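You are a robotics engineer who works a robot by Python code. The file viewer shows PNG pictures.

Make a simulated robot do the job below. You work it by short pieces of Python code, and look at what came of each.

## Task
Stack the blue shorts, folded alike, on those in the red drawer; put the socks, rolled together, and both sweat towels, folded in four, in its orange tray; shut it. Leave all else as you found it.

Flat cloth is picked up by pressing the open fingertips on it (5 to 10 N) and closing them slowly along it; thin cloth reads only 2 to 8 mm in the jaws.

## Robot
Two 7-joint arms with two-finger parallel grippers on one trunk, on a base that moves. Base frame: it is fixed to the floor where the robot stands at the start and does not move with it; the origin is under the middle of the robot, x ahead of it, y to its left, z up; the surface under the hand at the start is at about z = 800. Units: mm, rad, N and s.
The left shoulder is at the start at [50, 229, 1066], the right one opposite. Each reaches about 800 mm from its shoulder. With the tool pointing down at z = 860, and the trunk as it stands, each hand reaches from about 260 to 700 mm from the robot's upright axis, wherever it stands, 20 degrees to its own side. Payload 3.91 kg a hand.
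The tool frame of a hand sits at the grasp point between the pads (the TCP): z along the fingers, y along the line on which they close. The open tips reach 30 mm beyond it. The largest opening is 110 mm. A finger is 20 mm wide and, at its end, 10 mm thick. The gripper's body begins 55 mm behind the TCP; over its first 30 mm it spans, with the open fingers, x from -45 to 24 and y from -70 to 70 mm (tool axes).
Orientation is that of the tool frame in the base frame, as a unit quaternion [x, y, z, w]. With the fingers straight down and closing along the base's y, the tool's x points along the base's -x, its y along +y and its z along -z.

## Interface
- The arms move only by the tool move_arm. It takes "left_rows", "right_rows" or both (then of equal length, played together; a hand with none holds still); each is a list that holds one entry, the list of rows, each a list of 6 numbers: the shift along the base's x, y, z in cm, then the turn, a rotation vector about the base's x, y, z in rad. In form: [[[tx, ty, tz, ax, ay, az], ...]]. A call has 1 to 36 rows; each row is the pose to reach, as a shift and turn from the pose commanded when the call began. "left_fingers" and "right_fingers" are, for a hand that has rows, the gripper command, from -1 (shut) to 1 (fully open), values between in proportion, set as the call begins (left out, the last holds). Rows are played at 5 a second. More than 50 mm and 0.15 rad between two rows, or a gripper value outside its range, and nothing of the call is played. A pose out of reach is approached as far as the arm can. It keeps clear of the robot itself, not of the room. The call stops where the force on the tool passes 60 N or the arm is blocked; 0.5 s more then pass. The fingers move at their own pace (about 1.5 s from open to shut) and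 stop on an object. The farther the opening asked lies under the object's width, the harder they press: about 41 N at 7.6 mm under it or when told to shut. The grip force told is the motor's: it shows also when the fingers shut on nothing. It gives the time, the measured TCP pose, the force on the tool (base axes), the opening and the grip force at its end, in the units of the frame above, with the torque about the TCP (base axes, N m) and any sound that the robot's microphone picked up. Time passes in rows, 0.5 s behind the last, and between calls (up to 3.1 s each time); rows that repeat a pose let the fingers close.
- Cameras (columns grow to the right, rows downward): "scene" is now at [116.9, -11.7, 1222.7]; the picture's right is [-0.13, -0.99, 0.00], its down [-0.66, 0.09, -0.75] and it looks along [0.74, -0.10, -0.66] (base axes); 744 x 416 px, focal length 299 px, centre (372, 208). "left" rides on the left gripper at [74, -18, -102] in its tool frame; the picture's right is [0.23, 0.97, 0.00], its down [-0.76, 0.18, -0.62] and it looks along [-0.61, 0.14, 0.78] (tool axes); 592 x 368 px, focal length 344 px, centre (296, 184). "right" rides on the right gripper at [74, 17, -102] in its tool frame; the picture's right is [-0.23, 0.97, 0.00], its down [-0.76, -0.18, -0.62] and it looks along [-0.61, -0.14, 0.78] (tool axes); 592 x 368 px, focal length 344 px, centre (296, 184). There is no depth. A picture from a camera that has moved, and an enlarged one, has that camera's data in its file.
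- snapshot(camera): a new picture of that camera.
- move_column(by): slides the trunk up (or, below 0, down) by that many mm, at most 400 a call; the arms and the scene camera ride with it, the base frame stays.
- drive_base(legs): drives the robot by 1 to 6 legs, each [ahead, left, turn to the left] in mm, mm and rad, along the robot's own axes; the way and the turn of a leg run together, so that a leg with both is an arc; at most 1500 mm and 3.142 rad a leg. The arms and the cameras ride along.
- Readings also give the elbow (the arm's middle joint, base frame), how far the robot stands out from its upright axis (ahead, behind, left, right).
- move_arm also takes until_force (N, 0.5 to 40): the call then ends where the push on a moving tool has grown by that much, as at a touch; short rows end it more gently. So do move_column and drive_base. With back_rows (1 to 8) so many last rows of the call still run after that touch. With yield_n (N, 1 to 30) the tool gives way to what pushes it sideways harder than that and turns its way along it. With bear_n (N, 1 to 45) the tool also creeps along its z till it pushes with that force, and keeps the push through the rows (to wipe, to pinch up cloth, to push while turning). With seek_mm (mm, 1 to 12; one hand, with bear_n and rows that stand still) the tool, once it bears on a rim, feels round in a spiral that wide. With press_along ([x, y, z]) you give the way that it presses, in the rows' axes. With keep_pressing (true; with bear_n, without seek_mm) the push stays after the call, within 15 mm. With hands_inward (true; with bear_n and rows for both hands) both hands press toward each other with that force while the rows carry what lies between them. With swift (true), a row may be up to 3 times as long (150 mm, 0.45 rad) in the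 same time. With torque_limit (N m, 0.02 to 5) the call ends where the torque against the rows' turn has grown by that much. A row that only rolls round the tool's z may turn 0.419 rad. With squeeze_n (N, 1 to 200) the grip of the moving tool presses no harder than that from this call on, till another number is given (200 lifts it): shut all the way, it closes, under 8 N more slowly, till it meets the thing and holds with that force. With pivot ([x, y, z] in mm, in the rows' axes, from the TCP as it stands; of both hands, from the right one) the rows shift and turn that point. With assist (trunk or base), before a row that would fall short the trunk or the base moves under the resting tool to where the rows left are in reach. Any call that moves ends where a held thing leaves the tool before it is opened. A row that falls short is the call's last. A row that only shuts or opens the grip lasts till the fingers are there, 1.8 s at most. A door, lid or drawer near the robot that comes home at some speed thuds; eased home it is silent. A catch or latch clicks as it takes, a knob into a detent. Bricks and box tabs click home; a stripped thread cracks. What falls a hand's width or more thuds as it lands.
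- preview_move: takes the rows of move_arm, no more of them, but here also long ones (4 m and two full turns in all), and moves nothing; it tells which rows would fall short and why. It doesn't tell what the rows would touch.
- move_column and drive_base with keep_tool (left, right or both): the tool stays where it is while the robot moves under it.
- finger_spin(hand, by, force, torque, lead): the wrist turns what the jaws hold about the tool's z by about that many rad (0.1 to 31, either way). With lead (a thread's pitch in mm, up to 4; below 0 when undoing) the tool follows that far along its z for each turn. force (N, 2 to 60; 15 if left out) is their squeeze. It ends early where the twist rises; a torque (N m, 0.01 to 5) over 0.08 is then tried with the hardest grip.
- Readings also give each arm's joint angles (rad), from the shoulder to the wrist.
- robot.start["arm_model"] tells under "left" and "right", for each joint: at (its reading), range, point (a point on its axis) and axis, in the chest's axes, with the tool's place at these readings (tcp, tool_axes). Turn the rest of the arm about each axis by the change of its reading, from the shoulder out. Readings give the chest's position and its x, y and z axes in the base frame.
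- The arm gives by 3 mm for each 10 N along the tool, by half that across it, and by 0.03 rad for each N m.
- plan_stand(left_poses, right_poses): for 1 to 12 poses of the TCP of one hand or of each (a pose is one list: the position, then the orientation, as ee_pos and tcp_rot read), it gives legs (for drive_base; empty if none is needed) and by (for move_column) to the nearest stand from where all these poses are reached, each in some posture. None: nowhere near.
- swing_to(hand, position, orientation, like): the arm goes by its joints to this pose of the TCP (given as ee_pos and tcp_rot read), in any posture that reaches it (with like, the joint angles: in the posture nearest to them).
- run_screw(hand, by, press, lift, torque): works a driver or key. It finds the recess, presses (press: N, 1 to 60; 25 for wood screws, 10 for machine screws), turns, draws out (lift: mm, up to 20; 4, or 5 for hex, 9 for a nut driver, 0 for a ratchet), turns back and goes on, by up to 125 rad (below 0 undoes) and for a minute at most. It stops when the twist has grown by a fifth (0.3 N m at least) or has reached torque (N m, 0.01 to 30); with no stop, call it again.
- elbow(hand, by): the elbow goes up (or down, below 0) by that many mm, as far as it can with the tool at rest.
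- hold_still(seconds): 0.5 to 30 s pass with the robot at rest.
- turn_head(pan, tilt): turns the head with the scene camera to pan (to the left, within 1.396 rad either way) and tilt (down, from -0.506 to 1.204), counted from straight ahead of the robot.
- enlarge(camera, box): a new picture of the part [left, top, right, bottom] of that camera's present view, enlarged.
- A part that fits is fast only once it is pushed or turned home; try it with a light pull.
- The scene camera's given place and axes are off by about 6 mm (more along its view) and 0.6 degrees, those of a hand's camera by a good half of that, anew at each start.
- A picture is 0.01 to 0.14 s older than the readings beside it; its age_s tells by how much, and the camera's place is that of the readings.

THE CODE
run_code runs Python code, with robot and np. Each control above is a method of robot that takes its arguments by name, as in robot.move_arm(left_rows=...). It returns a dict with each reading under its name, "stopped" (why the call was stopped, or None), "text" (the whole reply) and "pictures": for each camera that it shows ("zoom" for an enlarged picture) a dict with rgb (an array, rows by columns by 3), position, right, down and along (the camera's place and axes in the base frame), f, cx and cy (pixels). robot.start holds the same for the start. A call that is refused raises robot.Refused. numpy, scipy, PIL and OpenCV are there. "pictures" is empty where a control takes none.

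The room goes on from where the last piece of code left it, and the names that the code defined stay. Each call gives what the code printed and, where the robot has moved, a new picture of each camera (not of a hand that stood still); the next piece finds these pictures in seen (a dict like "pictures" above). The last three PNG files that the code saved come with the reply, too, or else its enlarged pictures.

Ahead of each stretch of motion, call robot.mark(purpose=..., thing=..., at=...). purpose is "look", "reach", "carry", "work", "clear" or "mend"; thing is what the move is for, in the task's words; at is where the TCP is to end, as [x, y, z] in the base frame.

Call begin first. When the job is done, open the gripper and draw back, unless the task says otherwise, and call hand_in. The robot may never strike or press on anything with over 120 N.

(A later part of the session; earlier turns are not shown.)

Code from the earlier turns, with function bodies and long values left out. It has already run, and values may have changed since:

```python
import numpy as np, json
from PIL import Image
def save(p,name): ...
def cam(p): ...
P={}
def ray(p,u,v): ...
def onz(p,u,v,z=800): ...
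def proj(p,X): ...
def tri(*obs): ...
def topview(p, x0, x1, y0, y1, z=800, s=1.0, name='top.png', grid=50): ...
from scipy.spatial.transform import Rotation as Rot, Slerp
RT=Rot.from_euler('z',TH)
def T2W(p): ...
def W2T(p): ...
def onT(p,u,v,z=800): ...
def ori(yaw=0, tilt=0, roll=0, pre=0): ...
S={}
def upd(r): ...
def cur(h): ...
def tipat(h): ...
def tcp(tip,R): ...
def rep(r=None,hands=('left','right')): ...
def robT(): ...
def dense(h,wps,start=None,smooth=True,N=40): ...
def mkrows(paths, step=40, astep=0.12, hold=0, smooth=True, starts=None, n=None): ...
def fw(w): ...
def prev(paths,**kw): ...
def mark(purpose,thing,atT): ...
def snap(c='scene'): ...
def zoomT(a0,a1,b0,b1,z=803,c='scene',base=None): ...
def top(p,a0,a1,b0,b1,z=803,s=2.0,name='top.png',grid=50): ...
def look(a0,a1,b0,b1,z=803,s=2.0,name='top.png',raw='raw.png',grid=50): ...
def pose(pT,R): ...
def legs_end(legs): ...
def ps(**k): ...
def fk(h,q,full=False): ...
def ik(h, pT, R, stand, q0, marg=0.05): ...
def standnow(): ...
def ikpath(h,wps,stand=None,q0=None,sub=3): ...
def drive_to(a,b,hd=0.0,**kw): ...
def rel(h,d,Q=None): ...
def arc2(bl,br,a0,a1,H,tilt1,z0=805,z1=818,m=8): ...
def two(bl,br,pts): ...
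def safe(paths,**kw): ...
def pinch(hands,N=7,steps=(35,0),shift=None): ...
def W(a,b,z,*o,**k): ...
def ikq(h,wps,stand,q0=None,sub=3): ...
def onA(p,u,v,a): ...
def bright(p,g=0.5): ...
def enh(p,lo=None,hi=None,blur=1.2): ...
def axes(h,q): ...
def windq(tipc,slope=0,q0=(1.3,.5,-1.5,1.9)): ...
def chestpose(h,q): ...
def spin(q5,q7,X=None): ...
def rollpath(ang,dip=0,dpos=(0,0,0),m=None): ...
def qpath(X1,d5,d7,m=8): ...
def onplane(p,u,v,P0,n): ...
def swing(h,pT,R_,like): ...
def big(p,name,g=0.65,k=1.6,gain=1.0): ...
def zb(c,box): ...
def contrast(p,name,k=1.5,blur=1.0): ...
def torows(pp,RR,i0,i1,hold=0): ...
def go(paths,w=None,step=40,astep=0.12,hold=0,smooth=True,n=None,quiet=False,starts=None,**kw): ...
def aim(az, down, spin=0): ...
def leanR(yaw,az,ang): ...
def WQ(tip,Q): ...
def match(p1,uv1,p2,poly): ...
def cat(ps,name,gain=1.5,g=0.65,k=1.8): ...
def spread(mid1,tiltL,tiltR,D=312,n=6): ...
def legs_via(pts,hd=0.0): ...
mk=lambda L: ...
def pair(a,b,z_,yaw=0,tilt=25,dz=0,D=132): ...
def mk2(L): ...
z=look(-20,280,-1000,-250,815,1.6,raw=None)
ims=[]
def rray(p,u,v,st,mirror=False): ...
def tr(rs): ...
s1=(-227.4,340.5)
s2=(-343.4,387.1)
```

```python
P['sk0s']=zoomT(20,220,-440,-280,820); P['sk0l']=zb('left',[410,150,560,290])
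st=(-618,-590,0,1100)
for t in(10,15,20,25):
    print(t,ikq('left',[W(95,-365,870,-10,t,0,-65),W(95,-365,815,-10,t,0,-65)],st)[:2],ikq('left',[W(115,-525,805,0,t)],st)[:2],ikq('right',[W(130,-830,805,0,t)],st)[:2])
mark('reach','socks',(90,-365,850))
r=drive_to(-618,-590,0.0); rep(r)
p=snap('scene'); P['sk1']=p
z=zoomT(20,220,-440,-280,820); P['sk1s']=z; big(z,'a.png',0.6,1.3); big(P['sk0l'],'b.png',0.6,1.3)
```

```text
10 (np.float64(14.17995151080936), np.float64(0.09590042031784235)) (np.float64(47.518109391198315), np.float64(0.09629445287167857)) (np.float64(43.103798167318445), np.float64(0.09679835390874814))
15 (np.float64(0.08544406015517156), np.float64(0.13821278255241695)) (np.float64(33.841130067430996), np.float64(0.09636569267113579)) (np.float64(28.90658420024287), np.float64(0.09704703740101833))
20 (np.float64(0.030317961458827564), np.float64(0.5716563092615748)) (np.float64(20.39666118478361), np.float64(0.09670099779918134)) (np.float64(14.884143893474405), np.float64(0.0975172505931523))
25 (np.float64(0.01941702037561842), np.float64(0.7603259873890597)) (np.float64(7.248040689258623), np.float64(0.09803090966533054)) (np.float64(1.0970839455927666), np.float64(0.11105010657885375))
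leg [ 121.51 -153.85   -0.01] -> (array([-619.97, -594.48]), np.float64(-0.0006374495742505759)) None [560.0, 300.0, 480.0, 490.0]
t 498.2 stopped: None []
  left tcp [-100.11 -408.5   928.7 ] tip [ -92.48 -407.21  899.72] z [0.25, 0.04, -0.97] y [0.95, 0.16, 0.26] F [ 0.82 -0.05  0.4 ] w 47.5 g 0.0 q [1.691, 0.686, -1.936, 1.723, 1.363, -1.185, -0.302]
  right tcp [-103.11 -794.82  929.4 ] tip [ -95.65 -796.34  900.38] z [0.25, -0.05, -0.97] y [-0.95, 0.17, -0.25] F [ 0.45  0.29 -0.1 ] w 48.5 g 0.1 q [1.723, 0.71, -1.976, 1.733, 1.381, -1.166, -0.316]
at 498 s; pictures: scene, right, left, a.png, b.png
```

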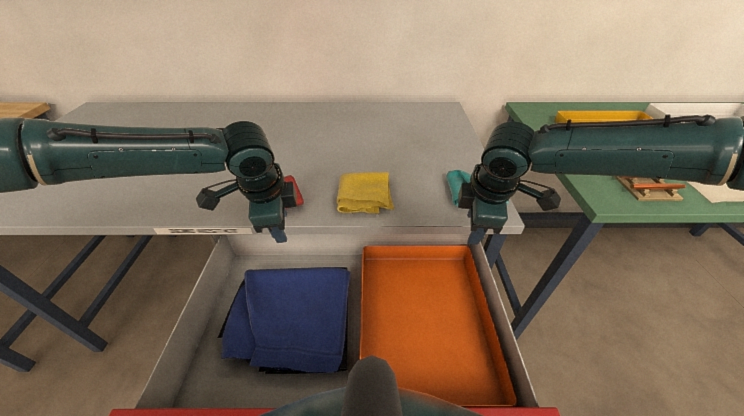

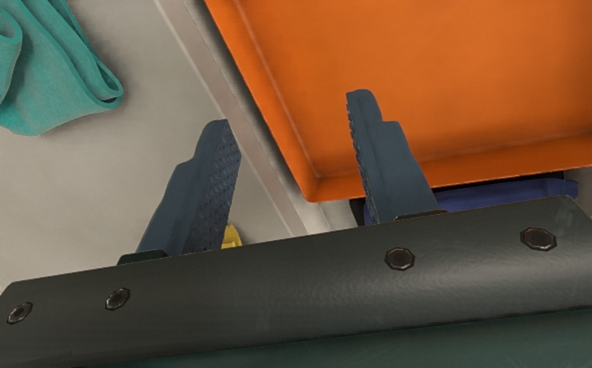

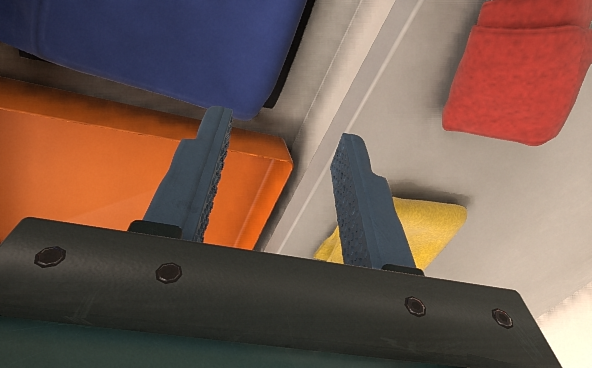

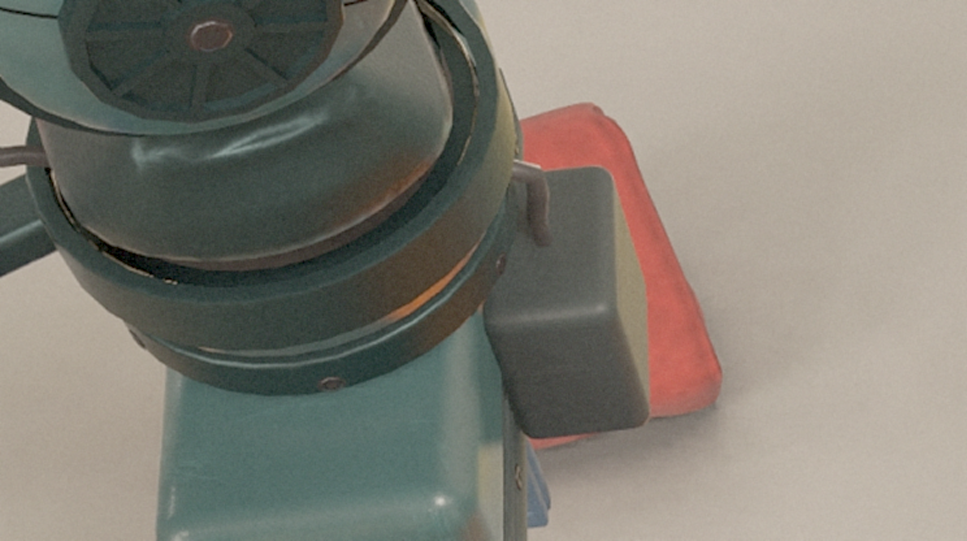

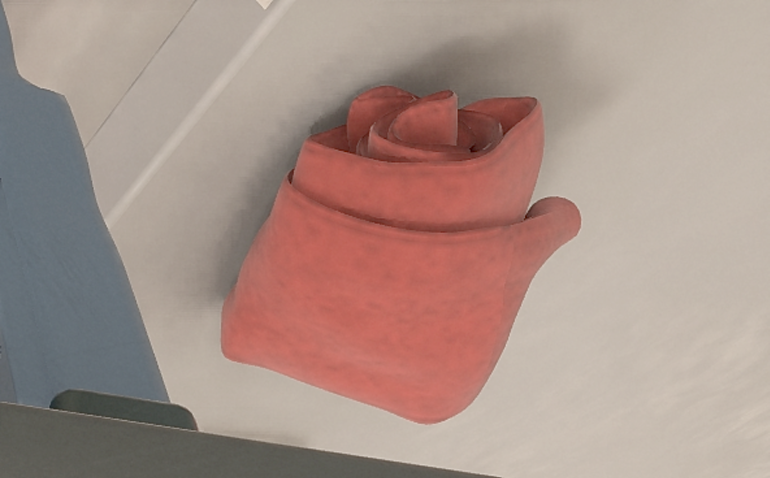

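```python
pl=snap('left'); P['sk1l']=pl; s0=P['sk0s']; l0=P['sk0l']; s1_=P['sk1s']
big(s0,'a.png',0.6,1.3)
k=l0['f']/344
def L0(u,v): return (l0,u/1.3+9*k,v/1.3-10*k)
def L1(u,v): return (pl,u+9,v-10)
for n,o in dict(nearR=[L0(224,352),L1(443,126),(s1_,718/1.3,385/1.3)],farR=[L0(432,422),L1(538,145),(s1_,595/1.3,105/1.3)],cuffnear=[L0(288,178),L1(471,27)]).items():
    X,e=tri(*o); print(n,np.round(W2T(X)),e)
for zz in(830,845,855):
    print(zz,[np.round(onT(*L0(u,v),zz))[:2].tolist() for u,v in[(224,352),(432,422),(580,215),(540,100),(305,140),(288,178),(400,230)]])
```

```text
nearR [  96. -412.  796.] [array([-4.5, -4.1]), array([-0.7,  1.6]), array([-4.1, -6.7])]
farR [ 136. -384.  851.] [array([2.5, 1.8]), array([ 2. , -0.2]), array([3. , 6.5])]
cuffnear [  64. -334.  790.] [array([-3.7, -0.3]), array([ 2.3, -0.3])]
830 [[44.0, -380.0], [184.0, -407.0], [141.0, -301.0], [74.0, -267.0], [2.0, -296.0], [8.0, -309.0], [69.0, -320.0]]
845 [[19.0, -364.0], [148.0, -390.0], [108.0, -292.0], [46.0, -260.0], [-20.0, -287.0], [-14.0, -299.0], [42.0, -309.0]]
855 [[2.0, -354.0], [124.0, -378.0], [87.0, -286.0], [28.0, -256.0], [-34.0, -281.0], [-29.0, -293.0], [24.0, -302.0]]
at 498 s; pictures: a.png
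```

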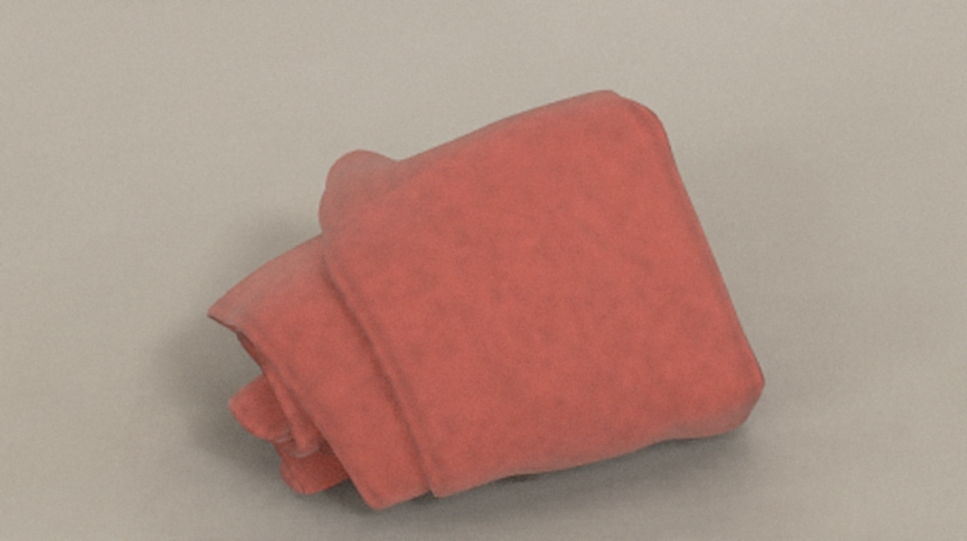

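```python
Qs=leanR(-68,2,19)
wp=[WQ((10,-380,915),leanR(-74,2,18)),WQ((74,-354,890),Qs)]
ikpath('left',[cur('left')]+wp+[WQ((88,-350,820),Qs)])
r=prev({'left':wp+[WQ((90,-350,818),Qs)]})
r=safe({'left':wp},w={'left':110},step=35)
P['sk2l']=snap('left'); z=zoomT(20,220,-440,-280,820); P['sk2s']=z; big(z,'a.png',0.6,1.3)
```

```text
left [-100. -408.  929.] err 0.0 0.000 [1.69, 0.68, -1.93, 1.72, 1.36, -1.18, -0.31] elbow [-319. -184. 1199.]
left [   1. -380.  944.] err 0.0 0.000 [1.64, 0.57, -1.86, 1.27, 1.48, -1.11, -0.54] elbow [-299. -214. 1189.]
left [  64. -354.  918.] err 0.0 0.000 [1.52, 0.4, -1.81, 0.8, 1.56, -1.06, -0.74] elbow [-277. -263. 1158.]
left [  78. -350.  848.] err 0.0 0.000 [1.36, 0.23, -1.76, 0.42, 1.62, -0.97, -0.95] elbow [-271. -315. 1109.]
7 rows: every row is in reach
6 rows: every row is in reach
t 499.8 stopped: None []
  left tcp [  64.6  -354.98  918.8 ] tip [  74.21 -354.56  890.38] z [0.32, 0.01, -0.95] y [0.88, 0.37, 0.3] F [ 0.29 -0.45  0.3 ] w 110.0 g 0.1 q [1.522, 0.405, -1.794, 0.806, 1.553, -1.072, -0.738]
at 500 s; pictures: scene, left, a.png
```

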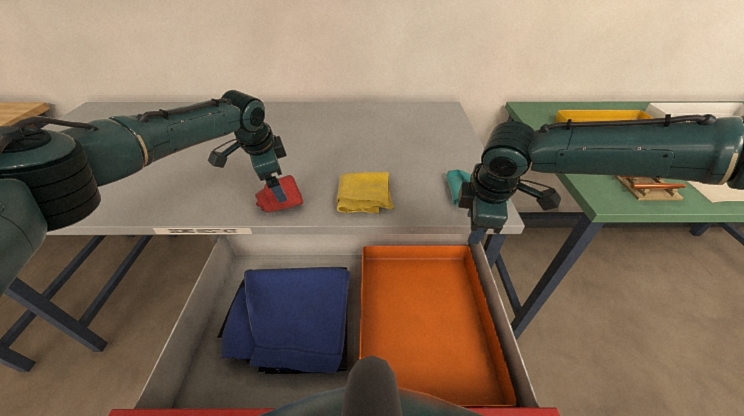

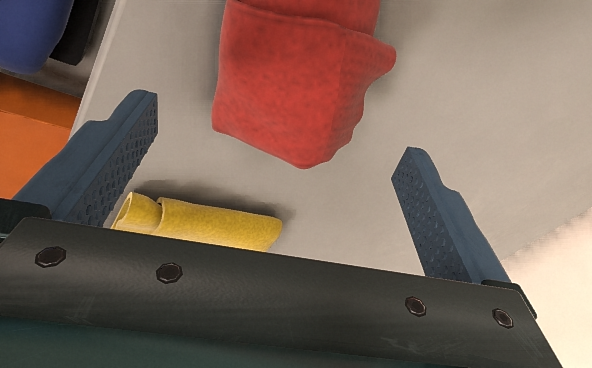

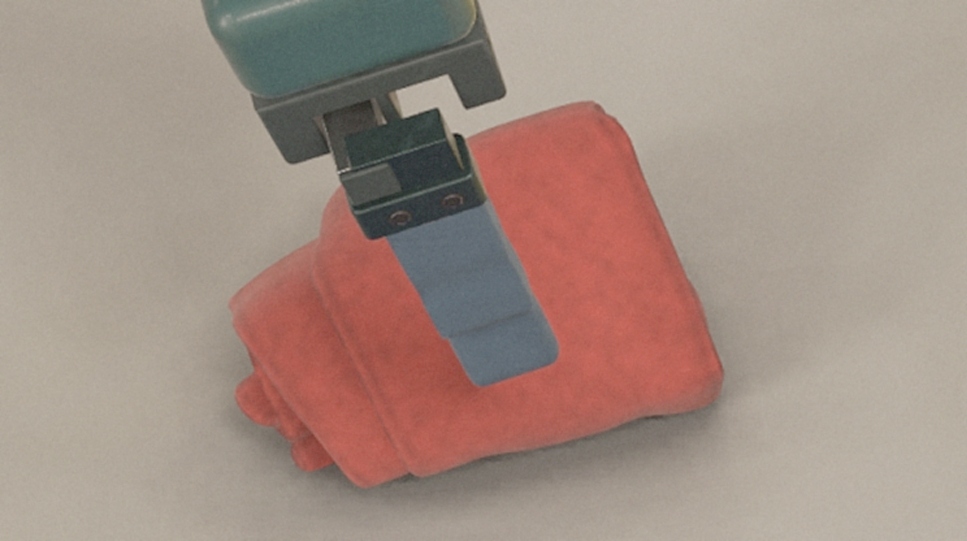

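```python
p2=P['sk2l']; z=P['sk2s']
def L2(u,v,b=1): return (p2,u+9*b,v-10*b)
for b in(1,0):
  for n,o in dict(nearR=[L2(213,128,b),(z,720/1.3,385/1.3)],farR=[L2(303,168,b),(z,595/1.3,105/1.3)],cuffnear=[L2(227,0,b),(z,415/1.3,474/1.3)],ear=[L2(394,58,b),(s0,355/1.3,155/1.3)]).items():
    X,e=tri(*o); print(b,n,np.round(W2T(X)),e)
p0,Q0=cur('left')
for zz in(805,820,835):
    pts=[onT(*L2(u,v),zz) for u,v in[(218,60),(214,115),(365,100),(345,140),(394,58)]]
    print(zz,[np.round(Rot.from_euler('z',-22,degrees=True).apply(x-[88,-350,0])[:2]).tolist() for x in pts])
```

```text
1 nearR [  84. -415.  801.] [array([1., 2.]), array([-2.2,  4.1])]
1 farR [ 124. -386.  858.] [array([2.9, 4.5]), array([-2.5,  9.8])]
1 cuffnear [  55. -340.  795.] [array([1.8, 7. ]), array([-8.1,  7.4])]
1 ear [ 160. -313.  817.] [array([-1.5, 10.4]), array([-16.4,  11.3])]
0 nearR [  77. -419.  810.] [array([-0.1, -0.3]), array([ 0.3, -0.5])]
0 farR [ 116. -389.  866.] [array([2.1, 3.1]), array([-1.6,  6.8])]
0 cuffnear [  50. -344.  802.] [array([1. , 3.4]), array([-3.9,  3.8])]
0 ear [ 150. -317.  825.] [array([-0.4,  5.6]), array([-8.3,  6.5])]
805 [[-32.0, -5.0], [-30.0, -44.0], [79.0, -24.0], [77.0, -62.0], [87.0, 9.0]]
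820 [[-34.0, 2.0], [-33.0, -33.0], [68.0, -15.0], [66.0, -50.0], [75.0, 16.0]]
835 [[-37.0, 9.0], [-36.0, -23.0], [56.0, -7.0], [55.0, -38.0], [63.0, 22.0]]
at 500 s; pictures: none, as the robot has not moved
```

```python
Qs=leanR(-68,2,22)
wp=[WQ((88,-356,862),Qs),WQ((100,-356,829),Qs)]
ikpath('left',[cur('left')]+wp+[WQ((98,-356,818),Qs)])
r=safe({'left':wp},step=[16,12],until_force=4)
z=zoomT(20,220,-440,-280,820); big(z,'a.png',0.6,1.3)
```

```text
left [  65. -355.  919.] err 0.0 0.000 [1.52, 0.39, -1.79, 0.79, 1.56, -1.07, -0.75] elbow [-276. -265. 1157.]
left [  77. -356.  890.] err 0.0 0.000 [1.46, 0.36, -1.8, 0.71, 1.53, -0.97, -0.76] elbow [-274. -276. 1138.]
left [  89. -356.  857.] err 0.0 0.000 [1.37, 0.22, -1.76, 0.44, 1.58, -0.93, -0.92] elbow [-270. -317. 1111.]
left [  87. -356.  846.] err 0.0 0.000 [1.35, 0.21, -1.75, 0.42, 1.58, -0.91, -0.93] elbow [-271. -319. 1105.]
5 rows: every row is in reach
t 503.3 stopped: None []
  left tcp [  88.68 -355.81  856.7 ] tip [  99.87 -355.36  828.87] z [0.37, 0.01, -0.93] y [0.86, 0.37, 0.35] F [ 0.37 -0.34  0.1 ] w 110.0 g 0.0 q [1.37, 0.243, -1.737, 0.469, 1.55, -0.934, -0.902]
at 503 s; pictures: scene, left, a.png
```

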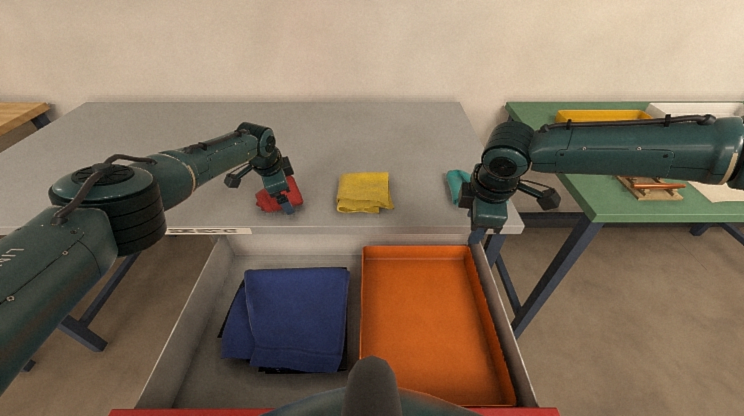

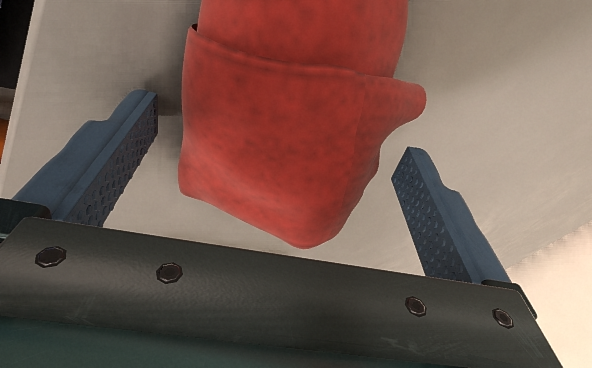

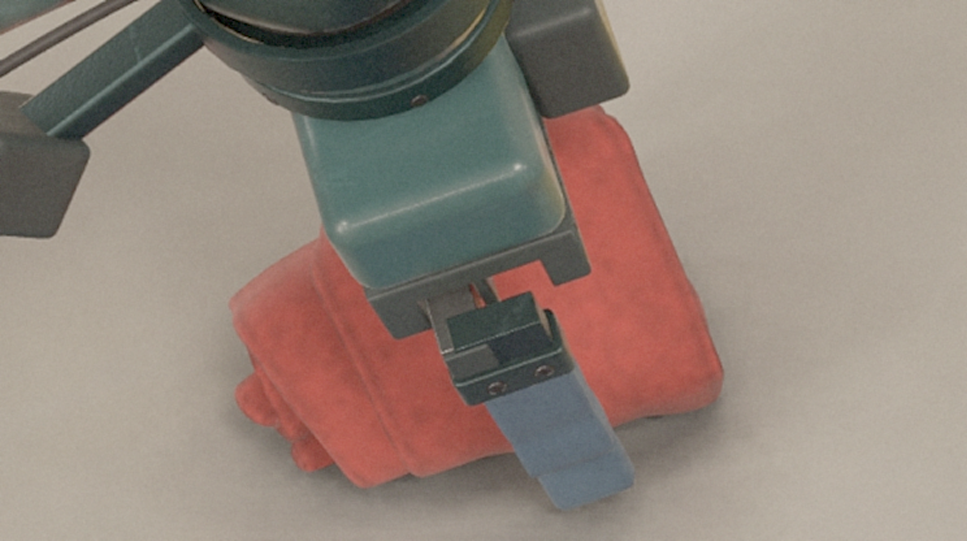

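```python
r=go({'left':[WQ((104,-353,822),Qs)]},w={'left':80},n=2,hold=0,quiet=True)
r=go({'left':[WQ((102,-353,816),Qs)]},w={'left':42},n=2,hold=3)
z=zoomT(20,220,-440,-280,820); big(z,'a.png',0.6,1.3)
```

```text
t 505.1 stopped: None []
  left tcp [  91.25 -353.29  844.9 ] tip [ 102.62 -352.97  817.14] z [0.38, 0.01, -0.93] y [0.86, 0.38, 0.36] F [ 0.5  -0.51  0.8 ] w 40.5 g 1.0 q [1.337, 0.199, -1.709, 0.368, 1.566, -0.911, -0.967]
at 505 s; pictures: scene, left, a.png
```

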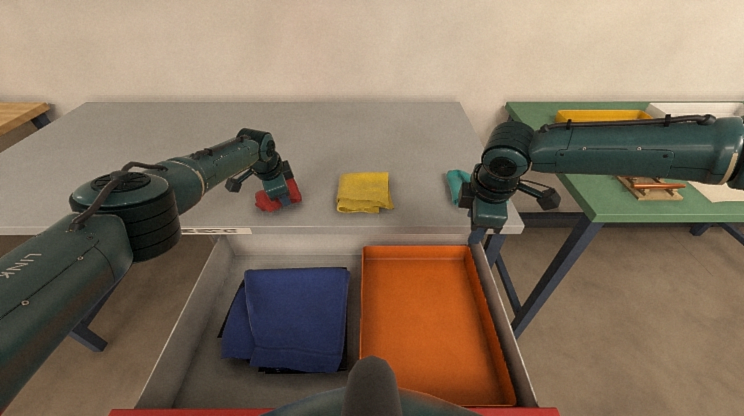

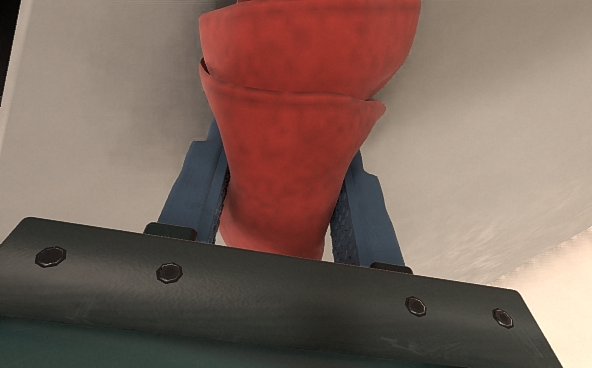

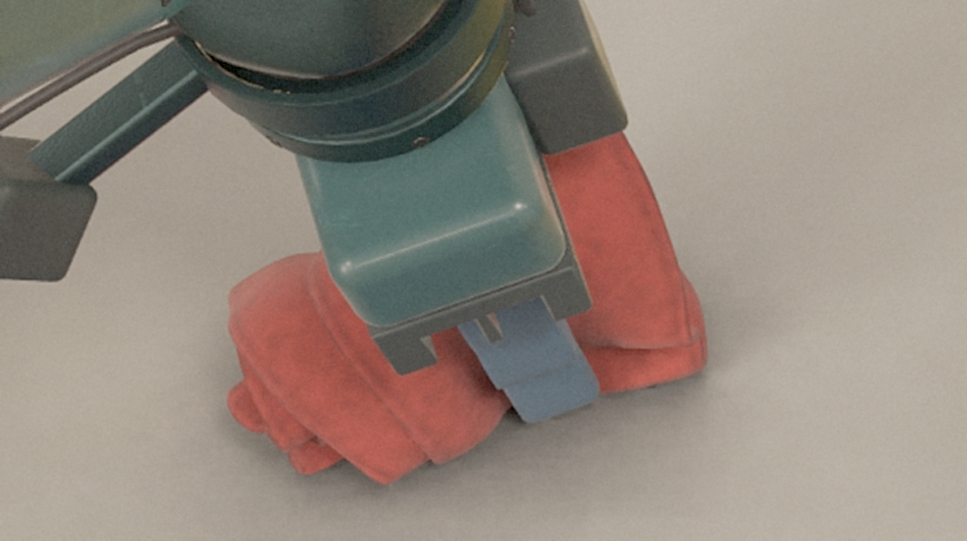

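```python
r=go({'left':[WQ((101,-353,813),Qs)]},w={'left':22},n=1,hold=3)
mark('carry','socks',(-85,-640,670))
r=go({'left':[WQ((90,-355,850),Qs),WQ((55,-385,885),leanR(-62,2,18))]},step=[16,24])
z=zb('scene',[240,160,330,230]); big(z,'a.png',0.6,1.3)
z=zoomT(-370,60,-900,-540,630); P['tray']=z; top(z,-370,60,-900,-540,630,1.6)
```

```text
t 506.1 stopped: None []
  left tcp [  89.88 -353.55  841.6 ] tip [ 101.12 -353.1   813.79] z [0.37, 0.01, -0.93] y [0.86, 0.37, 0.35] F [ 0.82 -0.05  2.6 ] w 23.0 g 6.6 q [1.332, 0.19, -1.709, 0.353, 1.562, -0.911, -0.97]
t 507.7 stopped: None []
  left tcp [  44.88 -385.18  911.6 ] tip [  54.12 -384.84  883.06] z [0.31, 0.01, -0.95] y [0.84, 0.46, 0.28] F [ 0.65 -0.18 -0.1 ] w 22.8 g 4.6 q [1.536, 0.417, -1.829, 0.948, 1.518, -1.072, -0.496]
at 508 s; pictures: scene, left, a.png, top.png
```

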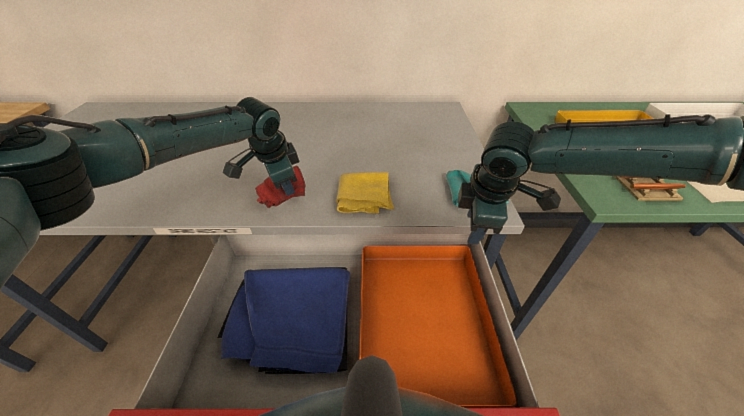

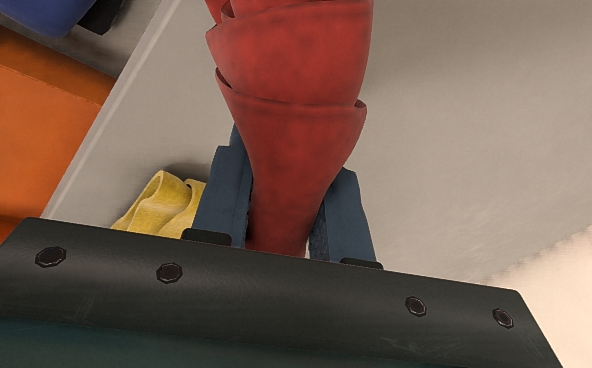

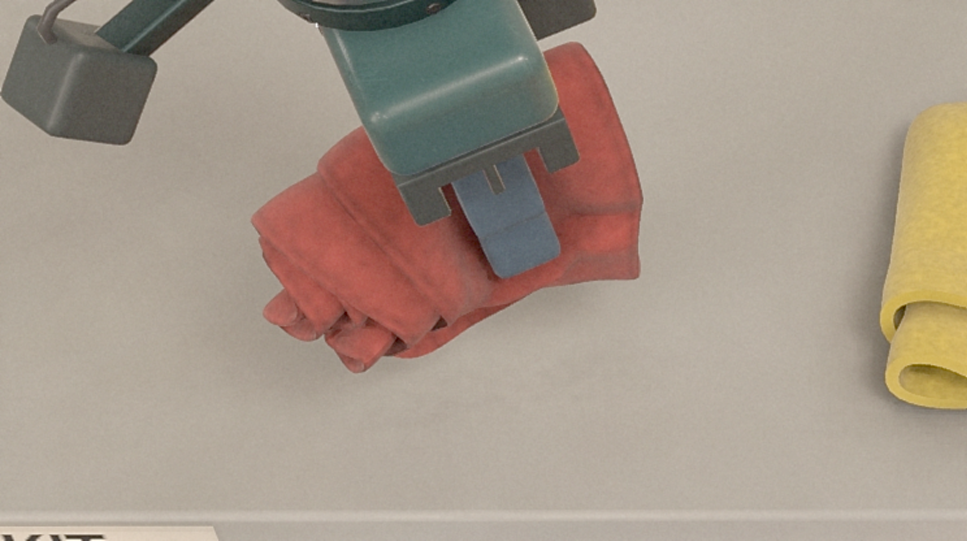

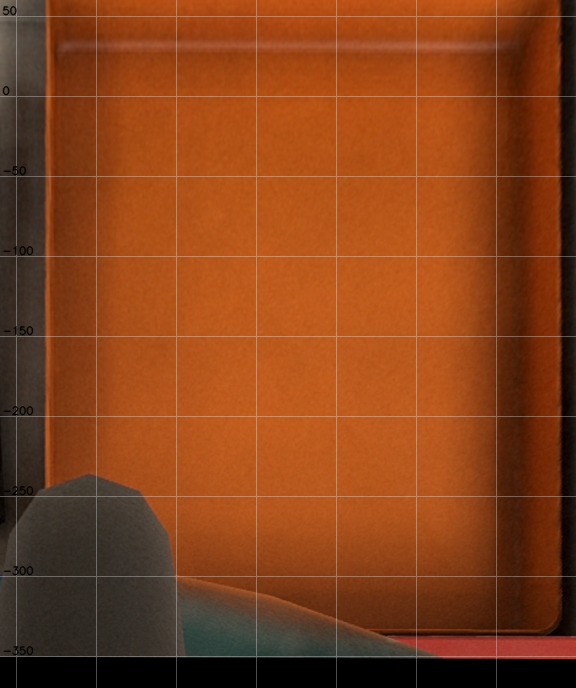

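```python
Qp=leanR(0,-22,24)
wp=[WQ((-40,-490,880),leanR(-38,-5,18)),WQ((-85,-610,800),leanR(-8,-18,20)),WQ((-78,-636,710),Qp),WQ((-70,-637,668),Qp)]
ikpath('left',[cur('left')]+wp+[WQ((-68,-637,644),Qp)])
r=prev({'left':wp+[WQ((-68,-637,644),Qp)]})
```

```text
left [  45. -385.  912.] err 0.0 0.000 [1.53, 0.41, -1.83, 0.94, 1.52, -1.07, -0.5] elbow [-278. -260. 1160.]
left [ -49. -489.  909.] err 0.0 0.000 [1.57, 0.44, -1.85, 1.44, 1.33, -1.11, 0.44] elbow [-280. -252. 1171.]
left [ -95. -607.  828.] err 0.0 0.000 [1.36, 0.19, -1.83, 1.37, 1.1, -1.05, 1.23] elbow [-269. -326. 1107.]
left [ -89. -631.  737.] err 0.0 0.000 [1.16, 0.06, -1.86, 1.1, 0.93, -0.85, 1.37] elbow [-287. -366. 1047.]
left [ -81. -632.  695.] err 0.0 0.000 [1.07, -0.02, -1.87, 0.88, 0.96, -0.74, 1.28] elbow [-300. -392. 1023.]
left [ -79. -632.  671.] err 0.0 0.000 [1.02, -0.08, -1.87, 0.73, 0.98, -0.68, 1.2] elbow [-311. -409. 1009.]
13 rows: every row is in reach
at 508 s; pictures: scene
```

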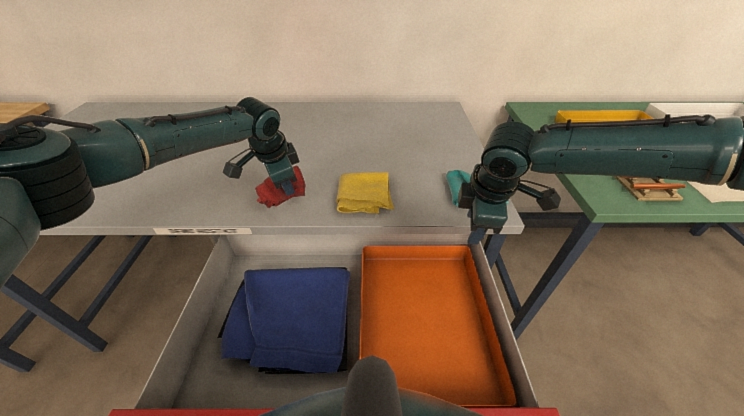

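```python
r=go({'left':wp},step=[36,36,30,18],astep=0.13,quiet=True)
r=go({'left':[WQ((-68,-637,646),Qp)]},step=8,until_force=2.5)
z=zoomT(-200,30,-740,-550,650); big(z,'a.png',0.6,1.3)
z=zb('right',[200,0,450,220]); big(z,'b.png',0.6,1.3)
```

```text
t 512.7 stopped: None []
  left tcp [ -79.37 -632.25  674.2 ] tip [ -67.85 -636.98  646.91] z [0.38, -0.16, -0.91] y [0.03, 0.99, -0.16] F [ 0.6 -0.5  1.7] w 22.5 g 3.7 q [1.031, -0.063, -1.902, 0.764, 0.981, -0.672, 1.246]
at 513 s; pictures: scene, left, a.png, b.png
```

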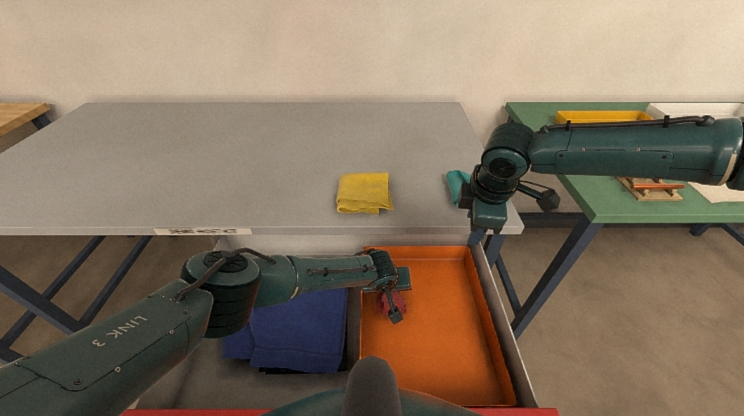

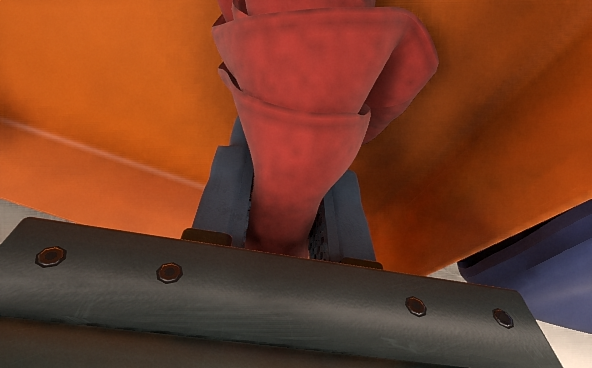

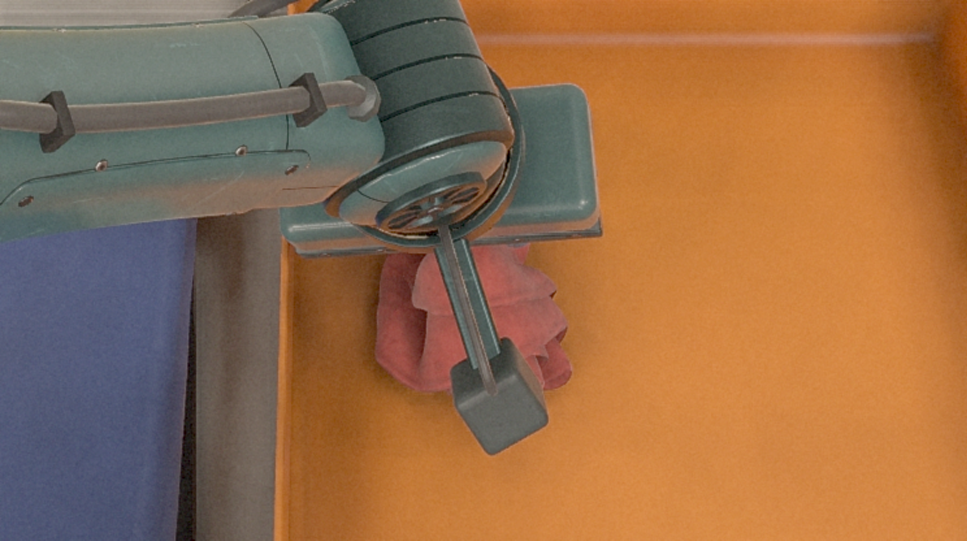

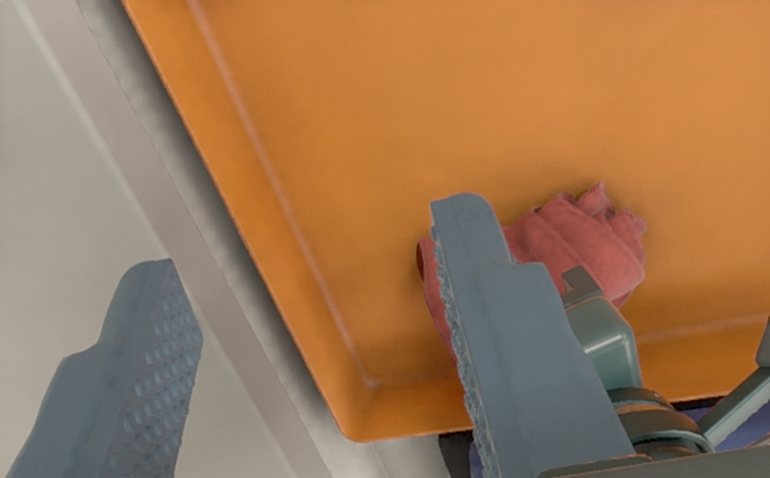

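```python
mark('clear','socks',(-60,-520,900))
r=go({'left':[WQ((-68,-636,647),Qp)]},w={'left':55},n=1,hold=1,quiet=True)
r=go({'left':[WQ((-69,-637,650),Qp)]},w={'left':88},n=1,hold=1,quiet=True)
wp=[WQ((-90,-630,715),Qp),WQ((-85,-580,830),leanR(0,-12,22)),WQ((-30,-520,900),leanR(0,-8,26))]
r=safe({'left':wp},step=[20,38,38])
z=zoomT(-200,30,-740,-550,650); big(z,'a.png',0.6,1.3); P['sk5']=z
z=zb('right',[200,0,450,220]); big(z,'b.png',0.6,1.3)
```

```text
10 rows: every row is in reach
t 517.3 stopped: None []
  left tcp [ -42.88 -519.78  926.  ] tip [ -29.68 -521.6   899.12] z [0.44, -0.06, -0.9] y [0.01, 1.0, -0.06] F [ 0.5  -0.51  0.1 ] w 87.5 g 0.0 q [1.569, 0.419, -1.82, 1.517, 1.157, -1.086, 1.255]
at 517 s; pictures: scene, left, a.png, b.png
```

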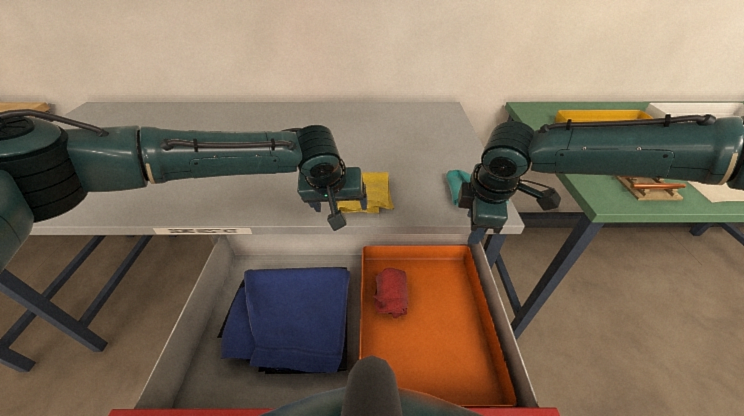

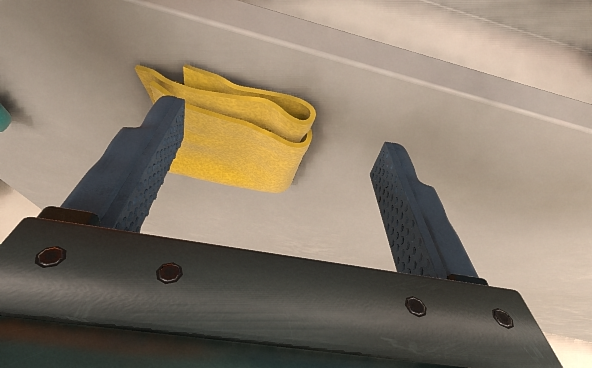

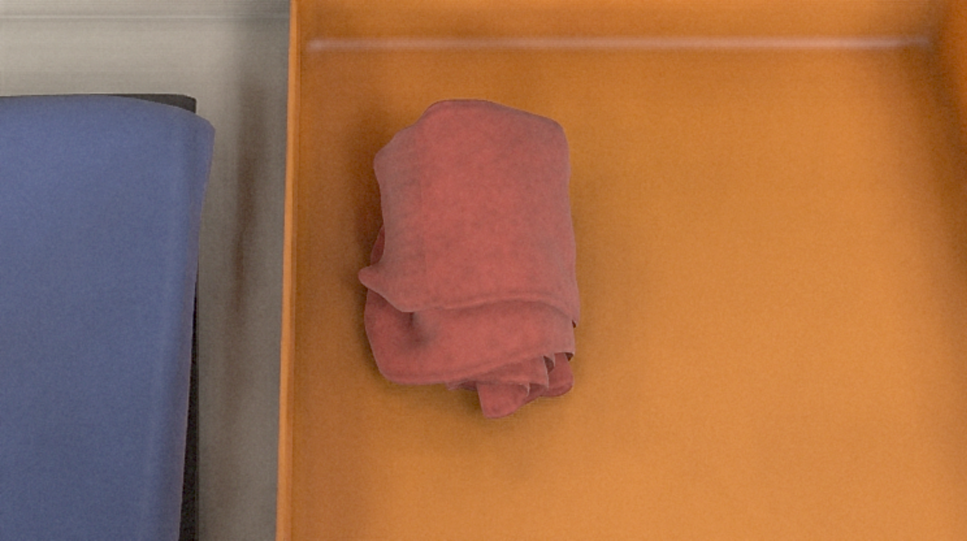

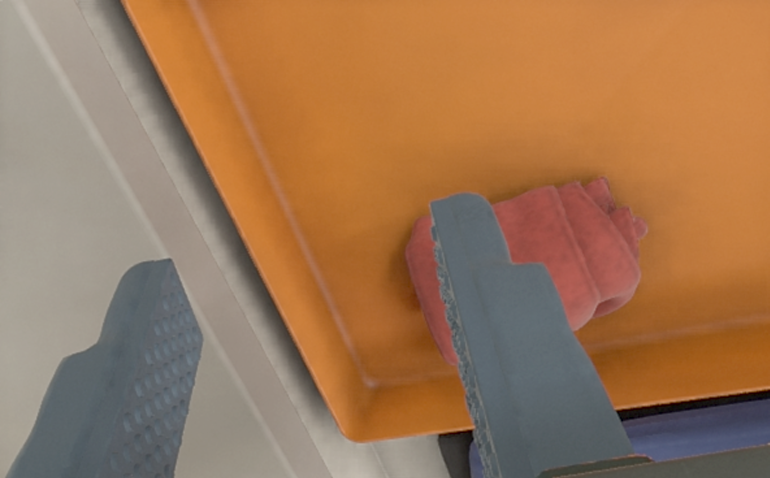

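```python
top(P['sk5'],-200,30,-740,-550,645,3,'b.png',20)
zl=zb('left',[110,45,340,205]); big(zl,'a.png',0.7,1.7); P['y0l']=zl
ps_=P['sk1']; top(ps_,0,240,-680,-470,812,3.5,'top.png',20)
pl=snap('left'); P['y0']=pl
for zz in(803,815,828):
    print(zz,[np.round(onT(pl,u,v,zz))[:2].tolist() for u,v in[(312,110),(310,140),(288,190),(183,66),(136,66),(170,172)]])
```

```text
803 [[73.0, -503.0], [116.0, -494.0], [236.0, -495.0], [60.0, -608.0], [74.0, -647.0], [263.0, -646.0]]
815 [[58.0, -504.0], [98.0, -497.0], [210.0, -497.0], [46.0, -603.0], [59.0, -639.0], [235.0, -638.0]]
828 [[41.0, -506.0], [79.0, -499.0], [182.0, -500.0], [30.0, -597.0], [43.0, -631.0], [205.0, -630.0]]
at 517 s; pictures: b.png, a.png, top.png
```

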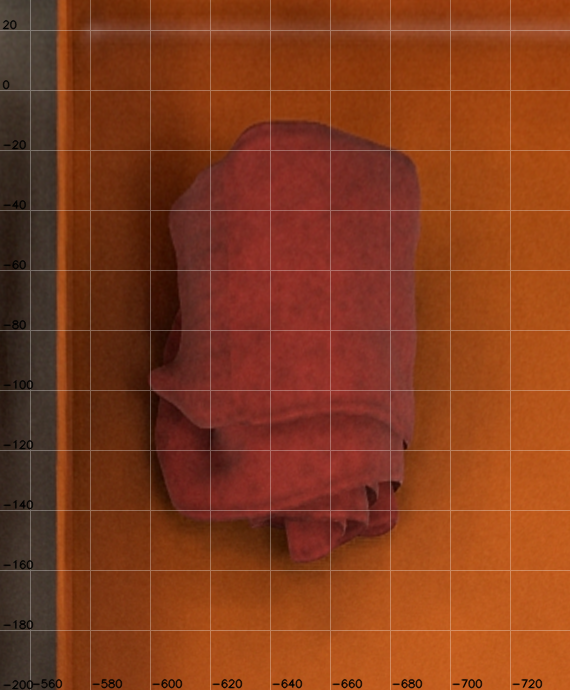

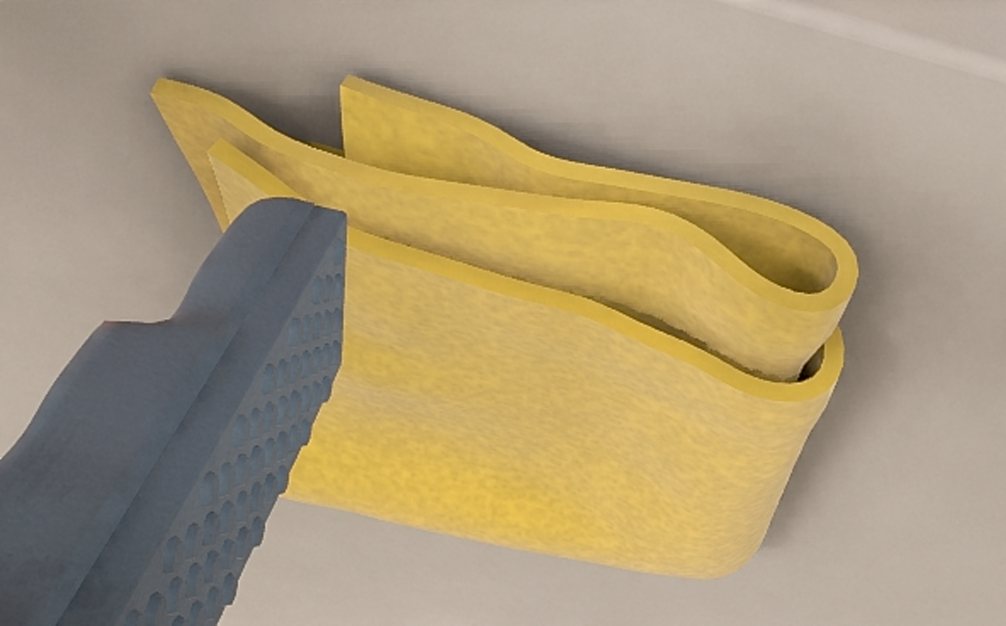

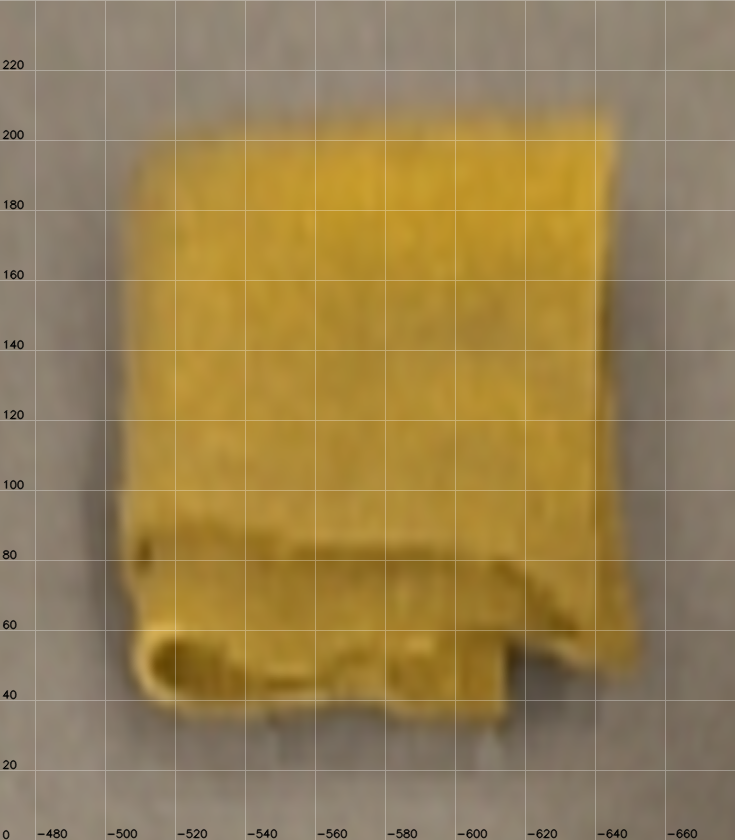

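```python
Qy=Rot.from_euler('x',-10,degrees=True)*ori(0,35)
print(np.round(Qy.apply([0,0,1]),2),np.round(Qy.apply([0,1,0]),2))
wp=[WQ((60,-520,885),Qy),WQ((112,-519,845),Qy)]
ikpath('left',[cur('left')]+wp+[WQ((124,-521,808),Qy)])
r=prev({'left':wp+[WQ((124,-521,808),Qy)]})
Qz=Rot.from_euler('z',-90,degrees=True)*Qy
ikpath('left',[WQ((124,-521,808),Qy),WQ((90,-540,960),Qy),WQ((-120,-620,930),Rot.from_euler('z',-45,degrees=True)*Qy),WQ((-300,-675,780),Qz),WQ((-190,-675,645),Qz)])
```

```text
[ 0.57 -0.14 -0.81] [ 0.    0.98 -0.17]
left [ -43. -520.  926.] err 0.0 0.000 [1.57, 0.41, -1.82, 1.51, 1.16, -1.08, 1.25] elbow [-278. -259. 1170.]
left [  43. -516.  909.] err 0.0 0.000 [1.47, 0.33, -1.79, 1.17, 1.1, -0.82, 1.15] elbow [-272. -284. 1142.]
left [  95. -515.  869.] err 0.0 0.000 [1.35, 0.12, -1.72, 0.68, 1.27, -0.71, 0.8] elbow [-267. -348. 1106.]
left [ 107. -517.  832.] err 0.1 0.000 [1.25, -0.1, -1.6, 0.2, 1.42, -0.63, 0.43] elbow [-279. -418. 1079.]
5 rows: every row is in reach
left [ 107. -517.  832.] err 0.2 0.001 [1.25, -0.1, -1.59, 0.22, 1.4, -0.63, 0.44] elbow [-279. -416. 1078.]
left [  73. -536.  984.] err 0.0 0.000 [1.54, 0.23, -1.66, 1.01, 1.22, -0.95, 0.97] elbow [-263. -314. 1165.]
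left [-129. -605.  954.] err 0.0 0.000 [1.5, 0.52, -1.7, 1.79, 1.27, -0.82, 0.64] elbow [-291. -230. 1154.]
left [-296. -658.  804.] err 0.0 0.000 [1.23, 0.37, -1.91, 1.78, 1.41, -0.61, -0.14] elbow [-293. -271. 1071.]
left [-186. -658.  669.] err 0.0 0.000 [0.9, 0.09, -1.66, 0.85, 1.84, -0.76, -1.07] elbow [-328. -357.  981.]
at 517 s; pictures: scene
```

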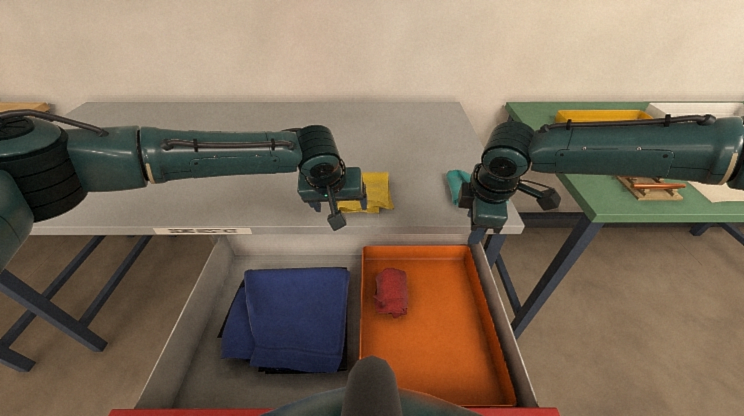

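```python
wp=[WQ((104,-519,918),Qy)]
mark('reach','yellow sweat towel',tuple(WQ((122,-521,808),Qy)[0]))
r=safe({'left':wp},w={'left':62},step=35)
r=upd(robot.move_column(by=-70)); rep(r); print(S['chest position'])
z=zoomT(20,220,-660,-450,815); big(z,'a.png',0.7,1.3); P['y1']=z; P['y1l']=snap('left')
p0,Q0=cur('left'); print([np.round(proj(z,T2W(p0+Q0.apply([0,s*36,30])))*1.3) for s in(-1,1)])
```

```text
4 rows: every row is in reach
t 518.7 stopped: None []
  left tcp [  85.99 -513.98  943.1 ] tip [ 103.16 -518.22  918.87] z [0.57, -0.14, -0.81] y [0.0, 0.99, -0.17] F [ 0.01 -0.61  0.3 ] w 61.5 g 0.1 q [1.489, 0.236, -1.714, 0.922, 1.255, -0.845, 0.906]
t 520.2 stopped: None []
  left tcp [  86.07 -514.37  873.9 ] tip [ 103.25 -518.62  849.68] z [0.57, -0.14, -0.81] y [0.0, 0.99, -0.17] F [ 0.49 -0.42  0.5 ] w 61.5 g 0.0 q [1.485, 0.232, -1.714, 0.918, 1.253, -0.841, 0.906]
  right tcp [-102.56 -795.53  859.9 ] tip [ -95.11 -797.05  830.88] z [0.25, -0.05, -0.97] y [-0.95, 0.17, -0.25] F [ 0.53 -0.1  -0.1 ] w 48.5 g 0.1 q [1.71, 0.712, -1.965, 1.731, 1.372, -1.171, -0.316]
[-290.5, -469.0, 1108.7]
[array([489., 153.]), array([200., 196.])]
at 520 s; pictures: scene, right, left, a.png
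```

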